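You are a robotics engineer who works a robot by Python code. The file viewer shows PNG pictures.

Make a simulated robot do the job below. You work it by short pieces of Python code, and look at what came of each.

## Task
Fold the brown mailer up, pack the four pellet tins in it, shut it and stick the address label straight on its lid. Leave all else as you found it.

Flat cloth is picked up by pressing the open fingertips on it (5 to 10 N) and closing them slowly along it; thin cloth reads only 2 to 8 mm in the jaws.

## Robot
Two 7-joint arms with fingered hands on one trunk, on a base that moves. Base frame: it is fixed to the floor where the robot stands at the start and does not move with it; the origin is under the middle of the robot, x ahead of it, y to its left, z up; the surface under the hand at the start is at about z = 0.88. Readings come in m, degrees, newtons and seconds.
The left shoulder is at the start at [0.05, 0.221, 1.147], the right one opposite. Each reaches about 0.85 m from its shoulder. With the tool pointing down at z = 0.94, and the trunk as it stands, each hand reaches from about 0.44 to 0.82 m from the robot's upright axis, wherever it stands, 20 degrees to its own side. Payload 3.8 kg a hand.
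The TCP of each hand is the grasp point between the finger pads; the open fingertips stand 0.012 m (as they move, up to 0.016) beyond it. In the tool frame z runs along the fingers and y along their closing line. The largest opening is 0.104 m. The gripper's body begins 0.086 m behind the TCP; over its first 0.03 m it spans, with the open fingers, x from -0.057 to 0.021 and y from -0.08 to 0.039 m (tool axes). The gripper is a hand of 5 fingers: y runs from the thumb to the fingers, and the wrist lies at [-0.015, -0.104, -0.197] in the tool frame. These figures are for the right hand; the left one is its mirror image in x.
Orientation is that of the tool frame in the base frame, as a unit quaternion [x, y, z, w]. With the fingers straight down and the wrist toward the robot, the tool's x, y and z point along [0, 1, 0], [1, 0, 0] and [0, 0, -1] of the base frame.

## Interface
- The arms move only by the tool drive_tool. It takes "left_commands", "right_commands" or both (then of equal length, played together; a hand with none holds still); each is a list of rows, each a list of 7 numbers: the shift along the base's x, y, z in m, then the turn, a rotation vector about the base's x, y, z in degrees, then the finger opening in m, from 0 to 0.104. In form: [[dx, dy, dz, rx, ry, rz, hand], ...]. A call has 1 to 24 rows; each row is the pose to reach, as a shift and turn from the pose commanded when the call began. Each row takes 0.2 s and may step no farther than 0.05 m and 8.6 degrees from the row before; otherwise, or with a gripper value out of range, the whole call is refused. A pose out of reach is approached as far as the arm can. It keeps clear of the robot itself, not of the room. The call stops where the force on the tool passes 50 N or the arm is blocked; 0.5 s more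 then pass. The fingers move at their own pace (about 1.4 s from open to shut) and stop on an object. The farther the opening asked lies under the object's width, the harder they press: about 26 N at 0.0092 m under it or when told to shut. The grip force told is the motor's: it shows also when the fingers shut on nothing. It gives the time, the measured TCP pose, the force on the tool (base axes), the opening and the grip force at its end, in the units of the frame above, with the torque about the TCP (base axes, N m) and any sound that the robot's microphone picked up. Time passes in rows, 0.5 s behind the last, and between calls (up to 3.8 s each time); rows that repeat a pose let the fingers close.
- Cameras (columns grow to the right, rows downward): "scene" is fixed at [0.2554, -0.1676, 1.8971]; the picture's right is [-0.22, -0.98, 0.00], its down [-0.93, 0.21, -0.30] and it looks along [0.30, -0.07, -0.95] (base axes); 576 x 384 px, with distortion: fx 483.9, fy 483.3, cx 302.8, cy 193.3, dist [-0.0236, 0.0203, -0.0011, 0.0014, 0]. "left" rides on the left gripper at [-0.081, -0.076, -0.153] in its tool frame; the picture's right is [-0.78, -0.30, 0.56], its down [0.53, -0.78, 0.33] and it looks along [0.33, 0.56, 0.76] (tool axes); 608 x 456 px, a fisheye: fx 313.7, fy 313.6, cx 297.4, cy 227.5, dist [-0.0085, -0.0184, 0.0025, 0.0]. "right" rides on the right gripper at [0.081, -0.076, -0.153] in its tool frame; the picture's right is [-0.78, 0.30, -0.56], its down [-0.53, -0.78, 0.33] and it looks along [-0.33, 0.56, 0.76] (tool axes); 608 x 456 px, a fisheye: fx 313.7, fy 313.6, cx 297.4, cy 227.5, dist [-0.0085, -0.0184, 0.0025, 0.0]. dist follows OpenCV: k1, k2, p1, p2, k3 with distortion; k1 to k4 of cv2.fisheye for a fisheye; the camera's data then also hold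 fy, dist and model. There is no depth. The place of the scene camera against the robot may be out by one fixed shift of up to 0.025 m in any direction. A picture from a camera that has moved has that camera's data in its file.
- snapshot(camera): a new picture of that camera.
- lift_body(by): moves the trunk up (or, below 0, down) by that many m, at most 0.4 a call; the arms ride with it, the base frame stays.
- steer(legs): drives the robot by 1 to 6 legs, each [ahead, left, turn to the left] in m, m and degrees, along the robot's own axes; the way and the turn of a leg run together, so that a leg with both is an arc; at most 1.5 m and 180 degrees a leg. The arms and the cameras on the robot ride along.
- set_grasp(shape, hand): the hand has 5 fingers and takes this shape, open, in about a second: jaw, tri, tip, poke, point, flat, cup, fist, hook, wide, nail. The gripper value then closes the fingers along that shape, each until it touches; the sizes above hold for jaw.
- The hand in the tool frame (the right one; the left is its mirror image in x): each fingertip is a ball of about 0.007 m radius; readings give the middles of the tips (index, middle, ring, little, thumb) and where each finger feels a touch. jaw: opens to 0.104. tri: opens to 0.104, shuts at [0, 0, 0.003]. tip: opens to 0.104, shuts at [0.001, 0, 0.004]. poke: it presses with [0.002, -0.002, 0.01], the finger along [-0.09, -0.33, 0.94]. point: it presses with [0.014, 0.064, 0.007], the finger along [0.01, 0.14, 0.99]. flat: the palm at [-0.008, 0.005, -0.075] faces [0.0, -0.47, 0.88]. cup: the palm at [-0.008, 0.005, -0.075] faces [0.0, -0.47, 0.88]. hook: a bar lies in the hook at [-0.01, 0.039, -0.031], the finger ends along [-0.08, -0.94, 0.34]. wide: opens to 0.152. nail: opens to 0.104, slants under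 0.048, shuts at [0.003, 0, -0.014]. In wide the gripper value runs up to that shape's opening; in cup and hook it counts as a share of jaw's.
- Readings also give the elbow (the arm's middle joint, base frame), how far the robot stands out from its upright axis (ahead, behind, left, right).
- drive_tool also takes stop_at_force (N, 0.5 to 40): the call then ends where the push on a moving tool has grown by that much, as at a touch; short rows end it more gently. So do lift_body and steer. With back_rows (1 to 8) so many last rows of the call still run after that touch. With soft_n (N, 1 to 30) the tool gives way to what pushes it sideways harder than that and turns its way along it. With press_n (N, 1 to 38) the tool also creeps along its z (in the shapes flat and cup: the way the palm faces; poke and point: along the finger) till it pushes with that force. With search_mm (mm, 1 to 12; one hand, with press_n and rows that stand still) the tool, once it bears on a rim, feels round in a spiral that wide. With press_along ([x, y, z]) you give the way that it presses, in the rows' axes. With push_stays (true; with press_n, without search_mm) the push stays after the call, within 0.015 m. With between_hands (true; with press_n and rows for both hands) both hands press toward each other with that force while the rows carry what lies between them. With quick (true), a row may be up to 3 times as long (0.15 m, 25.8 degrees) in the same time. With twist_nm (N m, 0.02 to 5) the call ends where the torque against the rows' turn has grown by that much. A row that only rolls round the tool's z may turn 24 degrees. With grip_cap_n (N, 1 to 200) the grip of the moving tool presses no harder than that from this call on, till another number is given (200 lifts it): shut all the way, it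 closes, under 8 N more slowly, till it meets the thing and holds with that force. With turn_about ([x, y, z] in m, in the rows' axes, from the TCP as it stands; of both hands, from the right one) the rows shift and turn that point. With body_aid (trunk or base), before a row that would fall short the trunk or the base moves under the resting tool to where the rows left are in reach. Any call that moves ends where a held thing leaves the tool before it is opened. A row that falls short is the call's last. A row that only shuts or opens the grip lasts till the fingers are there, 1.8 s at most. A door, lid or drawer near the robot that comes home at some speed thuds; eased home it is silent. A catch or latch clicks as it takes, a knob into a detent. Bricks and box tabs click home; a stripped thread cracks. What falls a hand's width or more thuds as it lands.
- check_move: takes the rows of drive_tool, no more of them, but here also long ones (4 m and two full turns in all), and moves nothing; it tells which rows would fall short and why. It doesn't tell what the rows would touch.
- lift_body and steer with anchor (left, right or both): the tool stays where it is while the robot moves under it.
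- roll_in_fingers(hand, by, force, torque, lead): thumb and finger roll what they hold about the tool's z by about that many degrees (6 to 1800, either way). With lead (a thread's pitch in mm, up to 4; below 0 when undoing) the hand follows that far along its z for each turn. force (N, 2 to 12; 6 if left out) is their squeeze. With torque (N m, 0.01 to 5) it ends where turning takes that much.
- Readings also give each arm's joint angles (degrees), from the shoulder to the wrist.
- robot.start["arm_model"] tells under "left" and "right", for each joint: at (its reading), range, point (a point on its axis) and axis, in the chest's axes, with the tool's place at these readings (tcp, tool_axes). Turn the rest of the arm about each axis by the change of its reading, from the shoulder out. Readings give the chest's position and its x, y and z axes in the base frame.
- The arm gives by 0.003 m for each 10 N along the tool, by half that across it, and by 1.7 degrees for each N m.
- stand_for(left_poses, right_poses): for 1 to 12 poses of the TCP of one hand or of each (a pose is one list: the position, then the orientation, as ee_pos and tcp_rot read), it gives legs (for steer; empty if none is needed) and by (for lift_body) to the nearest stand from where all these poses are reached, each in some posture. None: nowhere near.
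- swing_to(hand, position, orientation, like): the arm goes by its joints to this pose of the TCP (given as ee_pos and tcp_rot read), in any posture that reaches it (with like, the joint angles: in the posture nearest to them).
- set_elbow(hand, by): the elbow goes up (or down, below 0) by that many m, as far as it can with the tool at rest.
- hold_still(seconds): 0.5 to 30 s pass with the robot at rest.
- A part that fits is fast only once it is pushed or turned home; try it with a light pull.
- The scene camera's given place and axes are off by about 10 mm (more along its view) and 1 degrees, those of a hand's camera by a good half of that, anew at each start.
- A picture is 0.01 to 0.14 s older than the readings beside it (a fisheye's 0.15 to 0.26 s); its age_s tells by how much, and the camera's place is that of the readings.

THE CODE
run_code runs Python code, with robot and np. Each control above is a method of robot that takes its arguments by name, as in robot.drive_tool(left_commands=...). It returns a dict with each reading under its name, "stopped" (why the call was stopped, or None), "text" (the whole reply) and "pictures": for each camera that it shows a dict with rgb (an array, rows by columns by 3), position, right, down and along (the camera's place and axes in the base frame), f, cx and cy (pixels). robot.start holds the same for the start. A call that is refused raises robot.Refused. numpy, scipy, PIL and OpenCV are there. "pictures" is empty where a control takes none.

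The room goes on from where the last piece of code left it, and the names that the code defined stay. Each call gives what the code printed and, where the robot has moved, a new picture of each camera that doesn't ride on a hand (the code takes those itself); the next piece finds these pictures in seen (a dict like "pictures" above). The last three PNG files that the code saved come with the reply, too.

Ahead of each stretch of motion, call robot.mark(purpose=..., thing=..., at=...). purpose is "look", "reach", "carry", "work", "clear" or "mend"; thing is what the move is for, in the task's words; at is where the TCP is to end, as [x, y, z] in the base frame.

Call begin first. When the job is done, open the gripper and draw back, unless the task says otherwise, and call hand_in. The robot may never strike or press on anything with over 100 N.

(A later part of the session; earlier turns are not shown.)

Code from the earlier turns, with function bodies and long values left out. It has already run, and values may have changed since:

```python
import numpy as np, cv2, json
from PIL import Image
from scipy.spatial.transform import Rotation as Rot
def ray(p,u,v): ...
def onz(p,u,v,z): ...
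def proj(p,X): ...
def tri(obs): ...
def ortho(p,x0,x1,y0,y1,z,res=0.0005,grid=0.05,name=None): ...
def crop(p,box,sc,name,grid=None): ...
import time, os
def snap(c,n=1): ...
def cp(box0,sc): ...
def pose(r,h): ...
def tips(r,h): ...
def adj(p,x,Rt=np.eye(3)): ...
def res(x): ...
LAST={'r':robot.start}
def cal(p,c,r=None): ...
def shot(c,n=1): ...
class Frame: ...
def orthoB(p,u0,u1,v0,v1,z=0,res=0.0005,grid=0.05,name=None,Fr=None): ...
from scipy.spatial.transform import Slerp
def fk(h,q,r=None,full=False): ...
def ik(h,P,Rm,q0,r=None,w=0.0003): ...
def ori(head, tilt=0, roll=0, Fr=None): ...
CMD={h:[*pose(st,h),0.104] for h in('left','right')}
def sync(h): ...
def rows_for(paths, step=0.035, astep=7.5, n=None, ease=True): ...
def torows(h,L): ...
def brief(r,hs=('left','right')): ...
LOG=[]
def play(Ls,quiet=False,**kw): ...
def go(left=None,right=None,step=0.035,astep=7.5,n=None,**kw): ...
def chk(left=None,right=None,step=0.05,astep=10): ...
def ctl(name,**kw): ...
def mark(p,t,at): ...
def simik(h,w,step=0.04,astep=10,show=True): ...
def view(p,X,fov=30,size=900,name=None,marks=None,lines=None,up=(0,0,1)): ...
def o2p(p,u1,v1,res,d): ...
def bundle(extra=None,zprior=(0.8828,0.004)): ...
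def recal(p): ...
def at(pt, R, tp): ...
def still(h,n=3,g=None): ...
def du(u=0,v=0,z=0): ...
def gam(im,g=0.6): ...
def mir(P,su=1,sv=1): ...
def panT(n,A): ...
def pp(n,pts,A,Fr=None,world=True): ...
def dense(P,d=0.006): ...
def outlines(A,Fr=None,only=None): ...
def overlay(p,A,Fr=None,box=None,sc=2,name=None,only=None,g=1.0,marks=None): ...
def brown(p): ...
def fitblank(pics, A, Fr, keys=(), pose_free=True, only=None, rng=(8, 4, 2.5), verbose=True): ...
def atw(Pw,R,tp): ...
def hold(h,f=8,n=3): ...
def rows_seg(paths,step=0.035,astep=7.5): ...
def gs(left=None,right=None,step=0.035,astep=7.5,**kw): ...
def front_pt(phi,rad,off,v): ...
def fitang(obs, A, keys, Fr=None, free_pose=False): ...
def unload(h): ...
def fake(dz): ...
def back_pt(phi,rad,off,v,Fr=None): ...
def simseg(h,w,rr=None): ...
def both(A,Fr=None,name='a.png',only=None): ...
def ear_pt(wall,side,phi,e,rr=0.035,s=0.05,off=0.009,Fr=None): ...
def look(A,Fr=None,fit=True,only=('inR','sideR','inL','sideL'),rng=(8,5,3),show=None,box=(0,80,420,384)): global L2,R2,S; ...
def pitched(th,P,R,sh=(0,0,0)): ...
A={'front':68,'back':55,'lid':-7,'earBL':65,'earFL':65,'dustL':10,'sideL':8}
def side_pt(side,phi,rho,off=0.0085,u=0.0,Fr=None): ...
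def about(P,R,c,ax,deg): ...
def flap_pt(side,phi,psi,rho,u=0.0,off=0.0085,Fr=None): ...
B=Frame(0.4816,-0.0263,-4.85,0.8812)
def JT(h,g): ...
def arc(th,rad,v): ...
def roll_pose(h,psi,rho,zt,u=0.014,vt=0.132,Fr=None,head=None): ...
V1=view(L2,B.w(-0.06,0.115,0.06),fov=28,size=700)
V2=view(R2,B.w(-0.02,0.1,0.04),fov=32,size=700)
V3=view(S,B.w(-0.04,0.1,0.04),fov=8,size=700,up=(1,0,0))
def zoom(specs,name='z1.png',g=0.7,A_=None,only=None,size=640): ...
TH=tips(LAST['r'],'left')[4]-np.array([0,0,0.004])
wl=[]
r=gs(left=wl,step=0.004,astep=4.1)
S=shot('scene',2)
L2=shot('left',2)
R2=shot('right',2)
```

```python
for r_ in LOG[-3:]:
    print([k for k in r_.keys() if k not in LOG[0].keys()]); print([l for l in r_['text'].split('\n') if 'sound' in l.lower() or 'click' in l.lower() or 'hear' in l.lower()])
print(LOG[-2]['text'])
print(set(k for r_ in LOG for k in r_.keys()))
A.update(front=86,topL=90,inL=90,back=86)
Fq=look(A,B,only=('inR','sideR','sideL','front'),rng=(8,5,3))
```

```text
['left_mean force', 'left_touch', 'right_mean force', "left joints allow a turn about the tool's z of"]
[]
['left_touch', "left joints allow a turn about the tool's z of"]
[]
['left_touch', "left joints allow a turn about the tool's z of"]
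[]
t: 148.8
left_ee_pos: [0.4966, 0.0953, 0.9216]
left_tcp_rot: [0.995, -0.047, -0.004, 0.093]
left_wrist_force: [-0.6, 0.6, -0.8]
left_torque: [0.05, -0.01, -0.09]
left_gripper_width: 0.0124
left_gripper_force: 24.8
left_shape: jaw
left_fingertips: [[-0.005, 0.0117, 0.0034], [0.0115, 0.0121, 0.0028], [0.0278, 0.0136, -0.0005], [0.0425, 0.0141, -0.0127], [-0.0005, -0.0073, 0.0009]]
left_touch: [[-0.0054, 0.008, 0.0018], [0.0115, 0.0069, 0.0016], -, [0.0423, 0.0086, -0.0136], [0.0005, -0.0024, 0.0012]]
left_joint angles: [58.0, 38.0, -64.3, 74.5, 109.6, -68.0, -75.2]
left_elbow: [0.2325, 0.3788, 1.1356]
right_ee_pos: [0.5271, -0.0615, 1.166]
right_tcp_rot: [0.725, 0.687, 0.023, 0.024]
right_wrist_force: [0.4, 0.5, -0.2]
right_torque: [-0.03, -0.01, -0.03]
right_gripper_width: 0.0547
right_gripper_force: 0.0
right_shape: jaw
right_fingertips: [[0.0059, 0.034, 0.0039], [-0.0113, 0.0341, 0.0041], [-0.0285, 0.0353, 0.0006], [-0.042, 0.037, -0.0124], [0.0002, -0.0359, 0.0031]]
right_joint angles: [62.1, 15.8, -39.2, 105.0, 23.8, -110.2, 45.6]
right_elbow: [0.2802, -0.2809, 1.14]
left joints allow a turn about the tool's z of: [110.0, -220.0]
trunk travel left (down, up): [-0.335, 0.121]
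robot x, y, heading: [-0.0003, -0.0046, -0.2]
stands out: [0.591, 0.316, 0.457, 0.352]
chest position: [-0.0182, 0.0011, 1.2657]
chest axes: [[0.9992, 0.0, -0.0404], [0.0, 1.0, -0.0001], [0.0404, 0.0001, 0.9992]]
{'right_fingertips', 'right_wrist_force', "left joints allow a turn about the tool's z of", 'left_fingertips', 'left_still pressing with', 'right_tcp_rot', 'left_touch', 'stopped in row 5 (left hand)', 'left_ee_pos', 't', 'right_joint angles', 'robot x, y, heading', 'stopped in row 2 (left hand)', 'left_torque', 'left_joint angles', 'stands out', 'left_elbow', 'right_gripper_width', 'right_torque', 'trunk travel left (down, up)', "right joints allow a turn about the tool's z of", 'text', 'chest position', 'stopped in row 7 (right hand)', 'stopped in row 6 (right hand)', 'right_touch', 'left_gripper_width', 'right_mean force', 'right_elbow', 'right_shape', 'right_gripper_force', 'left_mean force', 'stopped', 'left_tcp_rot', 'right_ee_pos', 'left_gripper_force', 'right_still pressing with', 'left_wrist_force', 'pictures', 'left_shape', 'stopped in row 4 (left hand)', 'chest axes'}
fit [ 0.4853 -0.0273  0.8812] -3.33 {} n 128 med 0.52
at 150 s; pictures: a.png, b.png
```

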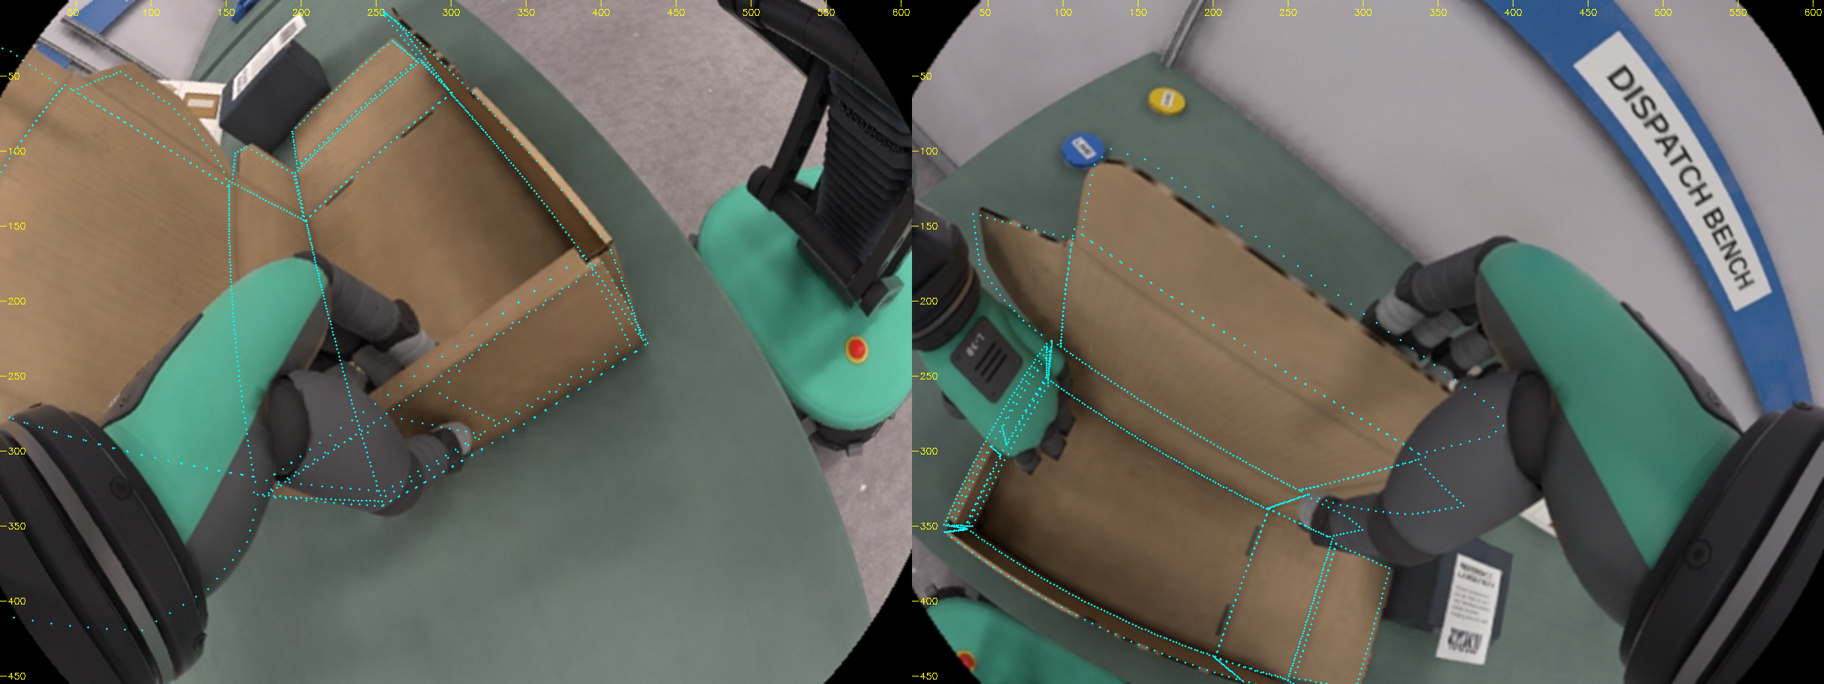

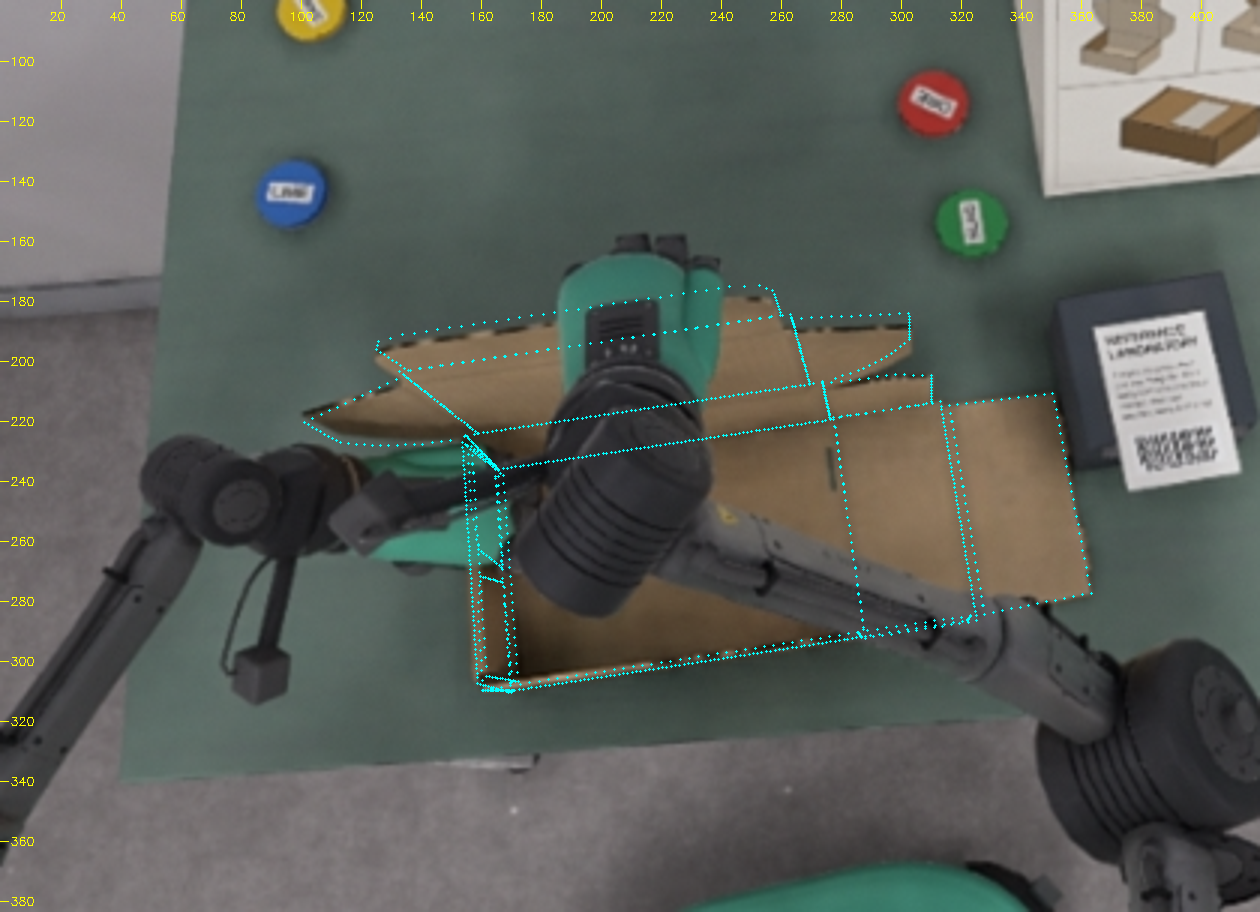

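```python
B=Fq
r=LAST['r']; PL,RL_=pose(r,'left')
tl_=[PL+RL_@np.array(t) for t in ([-0.0072,0.0065,0.0035],[0.0113,0.0061,0.0021],[0.0007,-0.0032,0.0007])]
print(B.b(np.array(tl_)))
PK=np.array([0.002,-0.002,0.01])
vi=B.b(tl_[0])[1]
PR,RR=pose(r,'right')
Rp=ori(12,28)
def pk(u,v,z,R_=None):
    R_=Rp if R_ is None else R_
    c=np.array([0.002,-0.002,0.01])-0.007*np.array([-0.09,-0.33,0.94])   # middle of the tip's ball
    return atw(B.w(u,v,z+0.007),R_,c)
w1=[(PR+B.R@[0.014,0,0.016],RR,None),(PR+B.R@[0.012,0,0.045],RR,None),(B.w(-0.02,0.0,0.31),ori(6,12),0.03),(B.w(-0.07,0.06,0.19),Rp,0.02)]
w2=[(pk(-0.052,vi+0.001,0.105),Rp,None),(pk(-0.05,vi+0.001,0.085),Rp,None)]
simseg('right',w1+w2); chk(right=w1+w2)
```

```text
[[-0.002   0.1149  0.036 ]
 [ 0.0165  0.1146  0.0374]
 [ 0.0063  0.1242  0.0392]]
[ 0.056 -0.031  0.302] [  65.   14.  -39.  101.   24. -110.   44.] 0.0000 0.0 elb [ 0.287 -0.276  1.154] ws 0.442
[ 0.054 -0.031  0.331] [  69.   13.  -37.   99.   26. -112.   43.] 0.0000 0.0 elb [ 0.295 -0.27   1.171] ws 0.449
[-0.02 -0.    0.31] [  61.   15.  -43.  120.   21. -114.   49.] 0.0000 0.0 elb [ 0.277 -0.279  1.133] ws 0.363
[-0.07  0.06  0.19] [ 46.  23. -68. 131.  -8. -95.  64.] 0.0000 0.0 elb [ 0.223 -0.31   1.071] ws 0.314
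[-0.053  0.113  0.115] [ 44.  16. -76. 115. -17. -86.  71.] 0.0000 0.0 elb [ 0.218 -0.274  1.053] ws 0.385
[-0.051  0.113  0.095] [ 43.  16. -77. 113. -18. -84.  73.] 0.0000 0.0 elb [ 0.213 -0.276  1.049] ws 0.394
every row is in reach
right fingertips at the last pose, as now bent (base frame): [[0.472, 0.098, 0.988], [0.475, 0.081, 0.988], [0.476, 0.064, 0.992], [0.475, 0.05, 1.004], [0.411, 0.083, 0.957]]
at 150 s; pictures: scene
```

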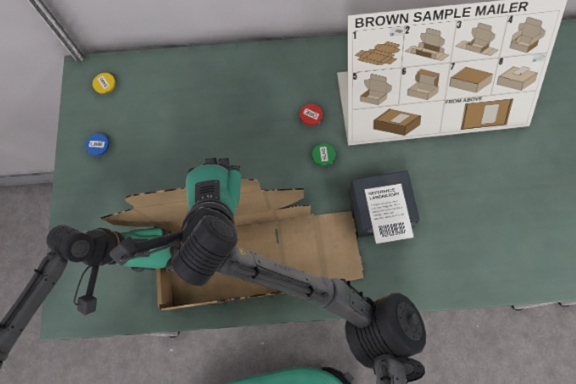

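```python
mark('reach','brown mailer',w2[-1][0])
r=gs(right=w1,step=[0.015,0.025,0.04,0.04])
r=ctl('set_grasp',shape='poke',hand='right'); CMD['right'][2]=0.0 if r['right_gripper_width']<0.02 else 0.104
print(r['right_fingertips'])
w2=[(pk(-0.053,0.117,0.108),Rp,None),(pk(-0.05,0.117,0.088),Rp,None)]
r=gs(right=w2,left=[(None,None,0.0)],step=[0.03,0.012],grip_cap_n=9)
print(B.b(tips(r,'right')))
snap('scene'); S=shot('scene',2); L2=shot('left',2); R2=shot('right',2)
zoom([(L2,B.w(-0.04,0.115,0.07),40),(R2,B.w(-0.04,0.115,0.07),40),(S,B.w(-0.02,0.05,0.04),22)]);
```

```text
t 153.6 stopped: None
  left box [0.0056 0.1207 0.04  ] err [ 1.2582 -2.1695  5.3206] ang 0.6 F [-0.159  -0.7104  8.    ] w 0.0108 gf 24.2 q [65.2, 35.9, -72.4, 77.3, 99.0, -68.7, -63.4]
  right box [-0.0672  0.0591  0.1901] err [ 2.7601 -1.0196  0.1   ] ang 0.5 F [-0.2705 -0.5166 -0.4   ] w 0.0194 gf 0.0 q [45.2, 22.3, -66.7, 130.5, -8.3, -94.6, 62.3]
  | left_touch: [[-0.0075, 0.0058, 0.0024], [0.0101, 0.0052, 0.0023], [0.0267, 0.0051, -0.0018], [0.0422, 0.0046, -0.0119], [0.0, -0.004, 0.0008]]
  | right joints allow a turn about the tool's z of: [50.0, -270.0]
t 155.2 stopped: None
  left box [0.005  0.1207 0.0401] err [ 0.6582 -2.0695  5.4206] ang 0.7 F [-0.8347 -1.1504  9.1   ] w 0.0097 gf 24.1 q [65.2, 35.9, -72.4, 77.3, 99.0, -68.9, -63.5]
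  right box [-0.0689  0.0604  0.1907] err [1.1601 0.3804 0.7   ] ang 0.5 F [-0.5874 -0.2345 -0.3   ] w 0.0 gf 0.1 q [45.2, 22.2, -66.8, 130.5, -8.4, -94.7, 62.3]
  | left_touch: [[-0.0054, 0.006, 0.002], [0.0112, 0.0058, 0.0036], [0.0268, 0.0048, -0.0005], [0.0422, 0.0039, -0.0126], [-0.0007, -0.0032, 0.0013]]
[[0.002, 0.0036, 0.0037], [-0.0092, -0.0033, -0.0423], [-0.0249, -0.0069, -0.0488], [-0.0383, -0.0092, -0.0561], [0.0127, -0.0004, -0.0374]]
t 156.9 stopped: None
  left box [0.0052 0.1233 0.0387] err [1.0582 0.4305 4.0206] ang 0.6 F [-0.7882 -1.949   6.3   ] w 0.0072 gf 8.4 q [65.2, 35.9, -72.4, 77.4, 98.9, -68.7, -63.4]
  right box [-0.0492  0.1132  0.098 ] err [ 2.0476 -0.9797  0.1259] ang 0.5 F [ 0.9101 -0.1474 -0.3   ] w 0.0 gf 0.0 q [42.1, 15.9, -75.6, 113.0, -17.8, -84.0, 70.7]
  | left_touch: [[-0.0067, 0.0061, 0.0033], [0.0111, 0.0064, 0.0037], [0.0267, 0.0042, -0.0009], [0.043, 0.0034, -0.0127], [-0.0001, -0.0037, 0.0017]]
  | left joints allow a turn about the tool's z of: [110.0, -60.0]
  | right joints allow a turn about the tool's z of: [60.0, -260.0]
[[-0.0488  0.1167  0.0957]
 [-0.0719  0.099   0.1374]
 [-0.0743  0.0823  0.1428]
 [-0.0767  0.0701  0.1475]
 [-0.0726  0.1147  0.1316]]
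at 157 s; pictures: scene, z1.png
```

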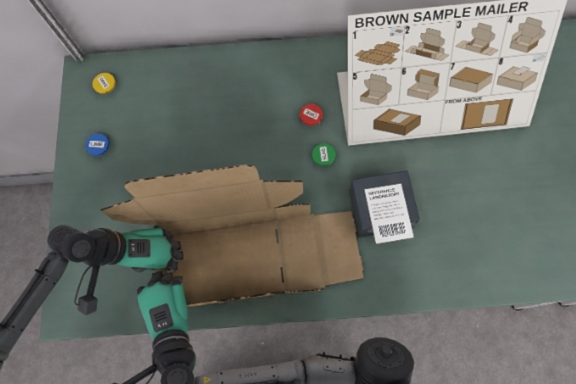

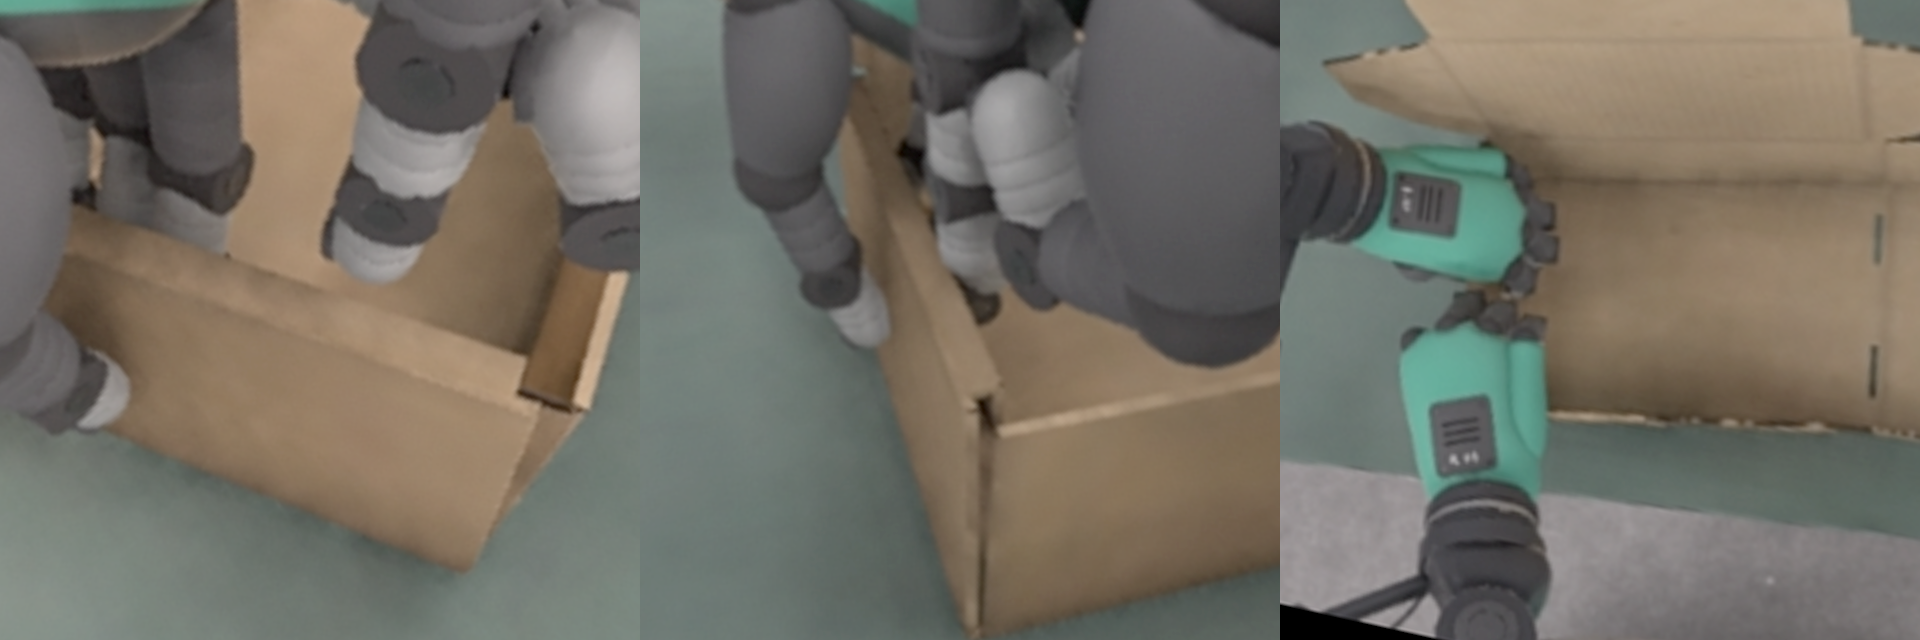

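```python
Vs=zoom([(L2,B.w(-0.06,0.12,0.075),22),(R2,B.w(-0.06,0.12,0.075),22)],name='z2.png',size=800)
Image.fromarray(np.hstack([overlay(V,dict(A,topL=65,inL=115),B,sc=1,only=['topL'],g=0.7,marks=tips(LAST['r'],'right')[:1]) for V in Vs])).save('z3.png')
```

```text
at 157 s; pictures: z2.png, z3.png
```

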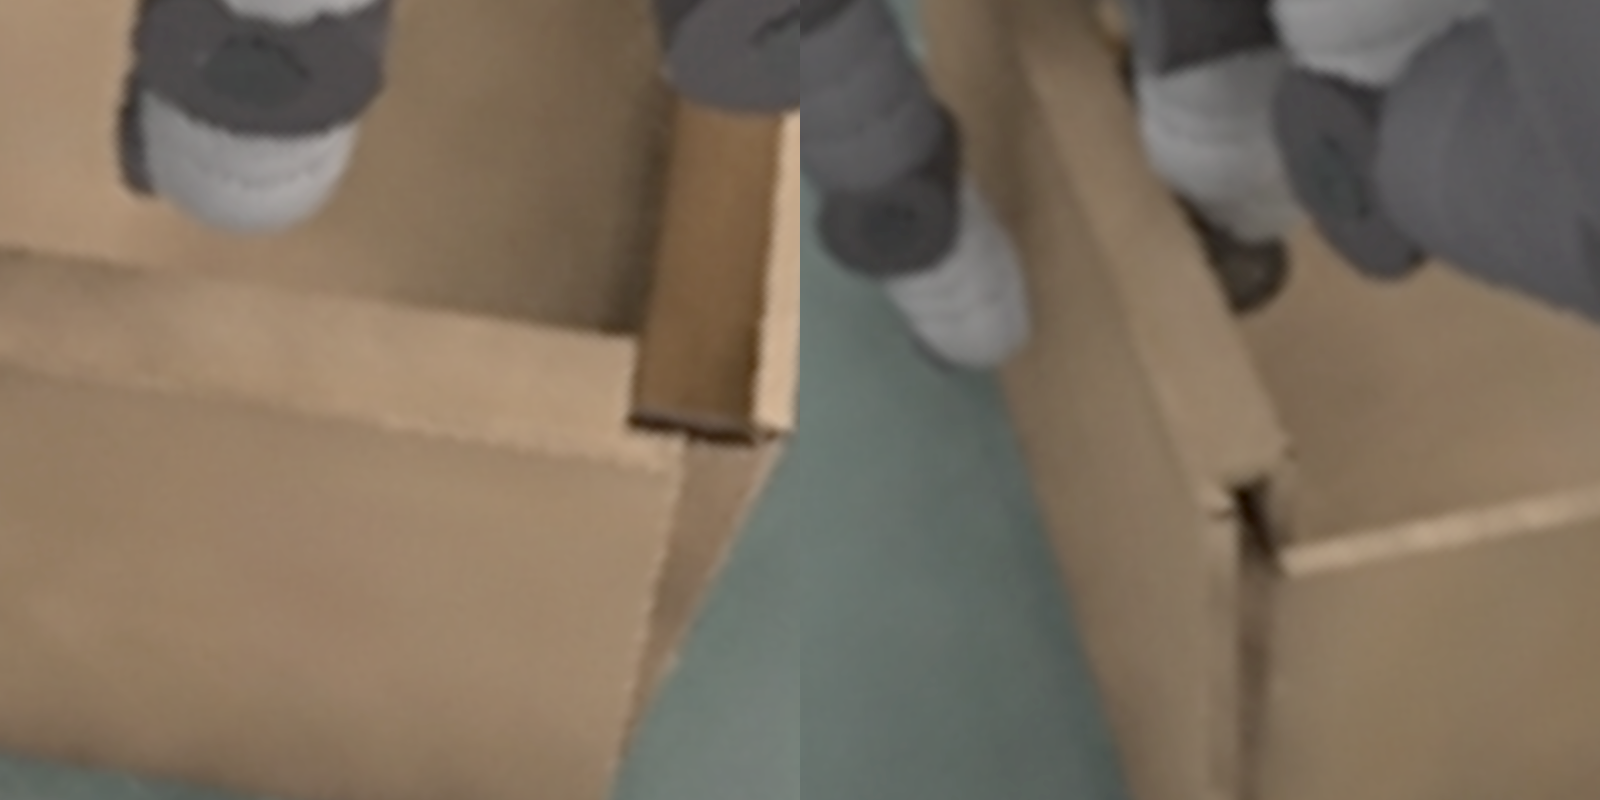

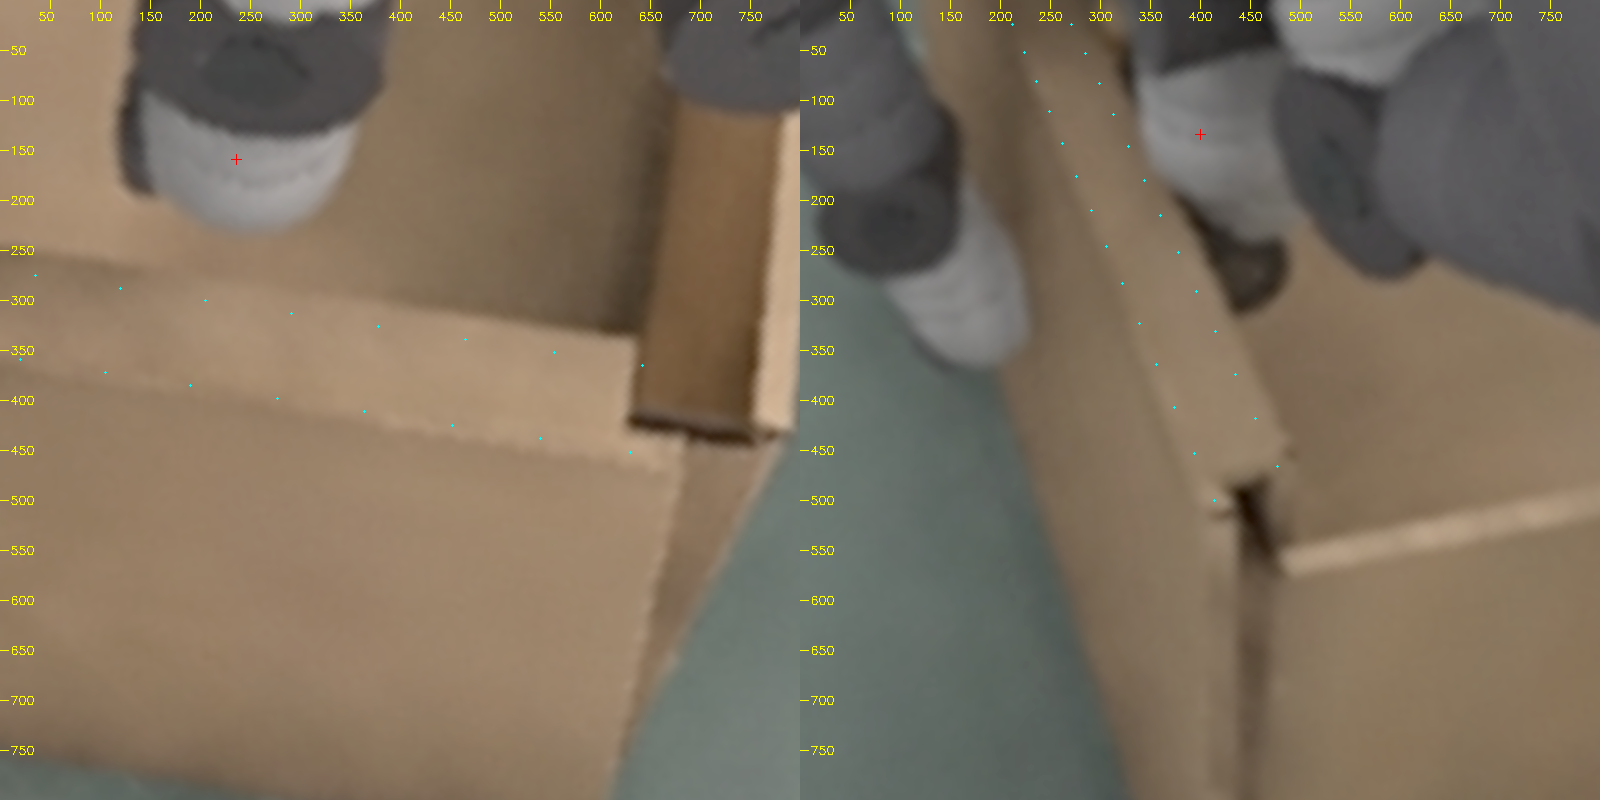

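View /workdir/runs/start0/z3.png

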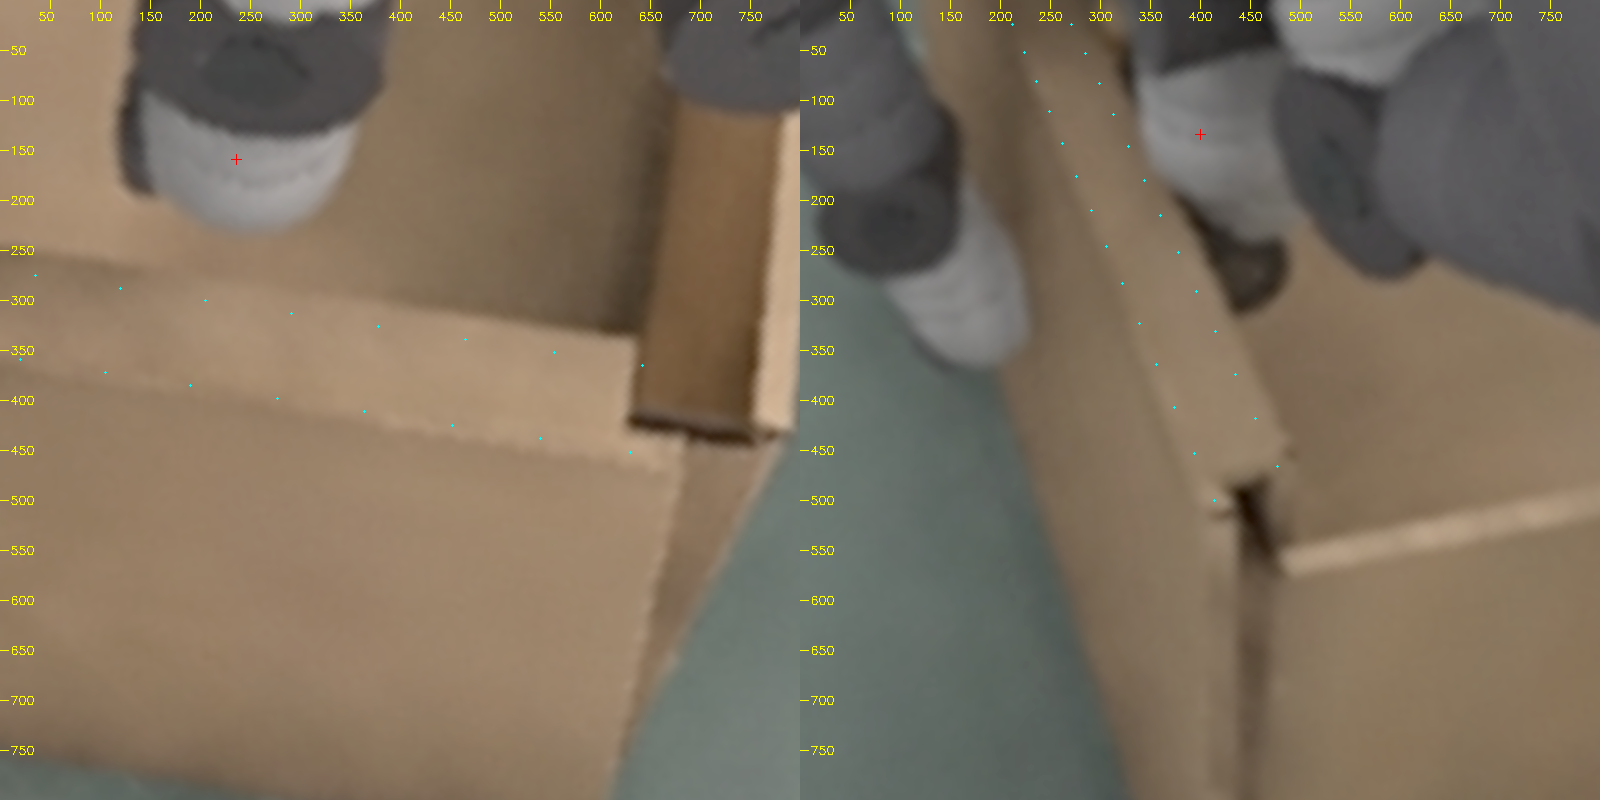

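```python
w=[(CMD['right'][0]+B.R@[0,0.001,-0.004],None,None)]+[(None,None,None)]*5
mark('work','brown mailer',w[0][0]-[0,0,0.005])
r=gs(right=w,press_n=15,press_along=[0,0,-1])
print(B.b(tips(r,'right'))[0], B.b(tips(r,'left')))
snap('scene'); S=shot('scene',2); L2=shot('left',2); R2=shot('right',2)
zoom([(L2,B.w(-0.05,0.12,0.07),30),(R2,B.w(-0.06,0.12,0.07),30)],size=800);
```

```text
t 158.6 stopped: None
  left box [0.0048 0.1236 0.0386] err [0.6582 0.8305 3.9206] ang 0.7 F [ 2.0198 -0.2833  4.7   ] w 0.0072 gf 8.6 q [65.2, 35.9, -72.4, 77.2, 98.8, -68.7, -63.5]
  right box [-0.0513  0.1142  0.0884] err [-0.0104 -0.878  -5.4741] ang 0.3 F [-3.9178 -1.5299 15.4   ] w 0.0 gf 0.0 q [41.0, 15.9, -76.3, 111.8, -19.9, -82.3, 72.1]
  | left_mean force: [1.58, -0.85, 5.42]
  | left_touch: [[-0.0062, 0.0061, 0.0044], [0.0114, 0.0063, 0.0041], [0.0271, 0.0053, -0.0014], [0.0426, 0.0036, -0.0116], [0.0016, -0.004, 0.0017]]
  | right_mean force: [-2.95, -1.31, 13.11]
  | right_touch: [[0.0028, 0.0047, 0.0101], -, -, -, -]
  | right joints allow a turn about the tool's z of: [60.0, -270.0]
  | heard: click, click
[-0.0492  0.116   0.0861] [[-0.001   0.1125  0.0335]
 [ 0.0153  0.1116  0.0339]
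 [ 0.031   0.1119  0.0398]
 [ 0.0473  0.112   0.0502]
 [ 0.0061  0.1331  0.0371]]
at 159 s; pictures: scene, z1.png
```

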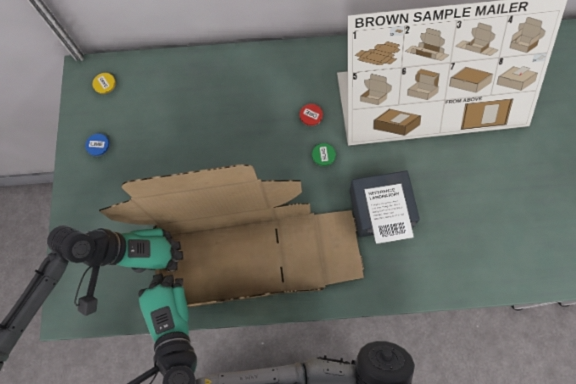

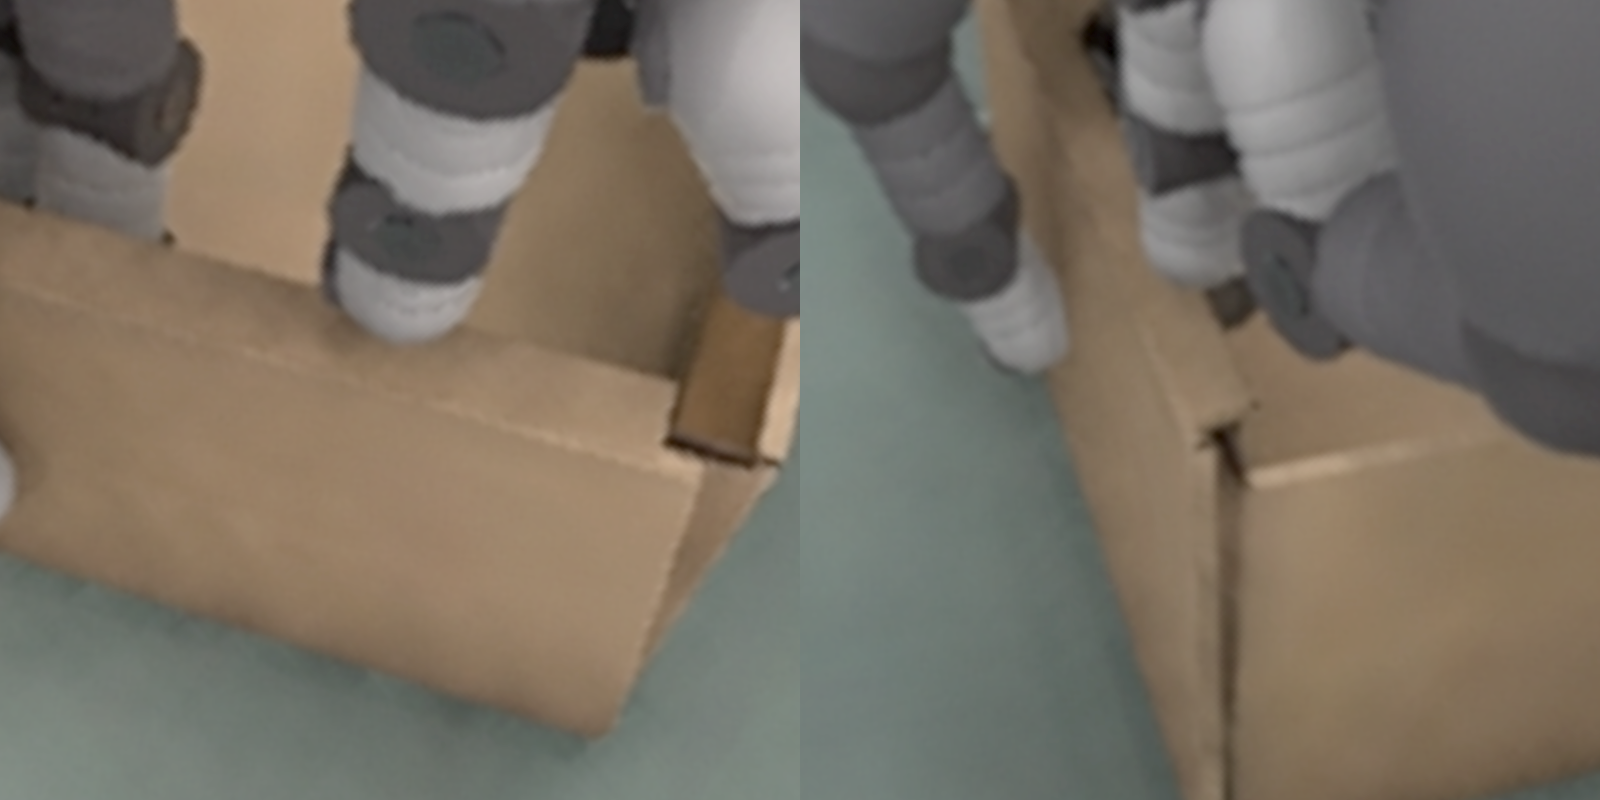

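```python
A.update(topL=85,inL=95,sideL=90,front=85,back=84,lid=0,tuck=0,dustL=5,earFL=90,earBL=90)
_,Fq=fitblank([S],A,B,only=('inR','sideR','front','tuck','dustR','dustL'),keys=('lid','front'),rng=(6,4,2))
PL,RL_=pose(LAST['r'],'left')
B1=Frame(0.485,0.04,-12,0.8812)
def moved(P,R,F0,F1,dz=0): return F1.w(F0.b(P))+[0,0,dz], F1.R@F0.R.T@R
PKC=np.array([0.002,0.0036,0.0037])
unload('right'); PR,RR=pose(LAST['r'],'right')
Re=ori(72,20,0,B1)
wr0=[(PR+B.R@[-0.002,-0.002,0.012],RR,None),(PR+B.R@[-0.015,-0.02,0.035],RR,None)]
wr=[(B1.w(-0.12,-0.06,0.125),ori(45,22,0,B1),None),(atw(ear_pt('front','R',86,-30,0.085,0.05,Fr=B1),Re,PKC),Re,None)]
Pn,Rn=moved(PL,RL_,Fq,B1,0.0008)
wl=[(PL+[0,0,0.0008],RL_,0.0),(Pn,Rn,0.0)]
simseg('right',wr0+wr); simseg('left',wl)
mark('carry','brown mailer',Pn)
r=gs(right=wr0,left=[wl[0]]*2,step=[0.012,0.025],grip_cap_n=24)
Pm=(PL+Pn)/2+[0,0,0.0004]; Rm=Slerp([0,1],Rot.from_matrix([RL_,Rn]))(0.55).as_matrix()
r=gs(right=wr,left=[(PL+(Pn-PL)*0.55,Rm,0.0),wl[1]],step=0.035)
r=hold('left',14,3)
Fq=look(A,B1,only=('inR','sideR','front','tuck','dustR','dustL','sideL'),rng=(10,6,3))
```

```text
fit [ 0.4858 -0.0259  0.8812] -3.63 {'lid': np.float64(3.8), 'front': np.float64(85.0)} n 219 med 0.29
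[-0.053  0.112  0.1  ] [ 41.  16. -76. 114. -19. -84.  71.] 0.0000 0.0 elb [ 0.208 -0.275  1.044] ws 0.390
[-0.066  0.094  0.123] [ 42.  19. -74. 120. -17. -87.  69.] 0.0000 0.0 elb [ 0.207 -0.289  1.047] ws 0.361
[-0.132  0.026  0.125] [ 43.  48. -72. 142.   6. -65.  58.] 0.0000 0.0 elb [ 0.166 -0.421  1.105] ws 0.260
[-0.145 -0.078  0.085] [ 49.  80. -78. 136.  65. -18.  -3.] 0.0001 0.0 elb [ 0.083 -0.503  1.213] ws 0.288
[0.005 0.124 0.039] [ 65.  36. -72.  77.  99. -69. -64.] 0.0000 0.0 elb [0.248 0.371 1.156] ws 0.521
[0.018 0.187 0.039] [ 66.  37. -70.  67. 103. -78. -81.] 0.0000 0.0 elb [0.249 0.374 1.162] ws 0.550
t 159.9 stopped: None
  left box [0.0064 0.1223 0.0401] err [ 1.5 -1.4  0.7] ang 0.4 F [ 0.3285 -0.4817  0.3   ] w 0.0063 gf 23.1 q [65.2, 36.1, -72.3, 77.4, 98.9, -69.1, -63.6]
  right box [-0.0636  0.0938  0.1215] err [ 2.6352 -0.5041 -1.9   ] ang 0.9 F [ 0.029  -0.4992 -0.8   ] w 0.0 gf 0.0 q [41.2, 18.7, -73.5, 120.5, -16.9, -87.7, 67.8]
  | left_touch: [[-0.0068, 0.0071, 0.0035], [0.0094, 0.0041, 0.0039], [0.0258, 0.0048, -0.0005], [0.042, 0.0017, -0.0125], [0.0001, -0.0029, 0.0024]]
  | left joints allow a turn about the tool's z of: [110.0, -70.0]
  | right joints allow a turn about the tool's z of: [60.0, -270.0]
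t 162.7 stopped: None
  left box [0.0196 0.1865 0.0379] err [ 1.5764 -1.0612 -1.5   ] ang 0.4 F [ 0.8277 -0.4527 -0.4   ] w 0.0067 gf 24.3 q [65.9, 36.4, -69.7, 66.9, 103.0, -78.7, -81.4]
  right box [-0.1438 -0.0783  0.0839] err [ 1.0895 -0.3247 -0.8509] ang 0.8 F [-0.3285  0.4817 -0.3   ] w 0.0 gf 0.0 q [53.3, 79.9, -81.6, 136.5, 62.7, -18.2, -0.3]
  | left_touch: [[-0.006, 0.0086, 0.004], [0.011, 0.0057, 0.0027], [0.0263, 0.0038, -0.0008], -, [0.0004, -0.003, 0.0019]]
  | left joints allow a turn about the tool's z of: [90.0, -230.0]
  | right joints allow a turn about the tool's z of: [0.0, 0.0]
t 163.7 stopped: None
  left box [0.0201 0.1863 0.0364] err [ 2.0764 -1.2612 -3.    ] ang 0.4 F [-2.7407  2.3449 14.5   ] w 0.0072 gf 23.8 q [65.6, 36.1, -69.5, 66.3, 102.9, -78.5, -81.9]
  right box [-0.1453 -0.0778  0.0849] err [-0.3105  0.2753  0.1491] ang 0.9 F [-0.2113  0.1881 -0.4   ] w 0.0 gf 0.1 q [53.2, 79.8, -81.6, 136.5, 62.6, -18.2, -0.3]
  | left_mean force: [-1.19, 1.93, 10.45]
  | left_still pressing with: 14
  | left_touch: [[-0.0055, 0.0068, 0.004], [0.0118, 0.0043, 0.0025], [0.0266, 0.0019, -0.0015], -, [0.0003, -0.0043, 0.0014]]
  | right_mean force: [-0.07, 0.04, -0.2]
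  | left joints allow a turn about the tool's z of: [90.0, -240.0]
fit [0.496  0.0376 0.8812] -6.21 {} n 239 med 0.81
at 164 s; pictures: scene, a.png, b.png
```

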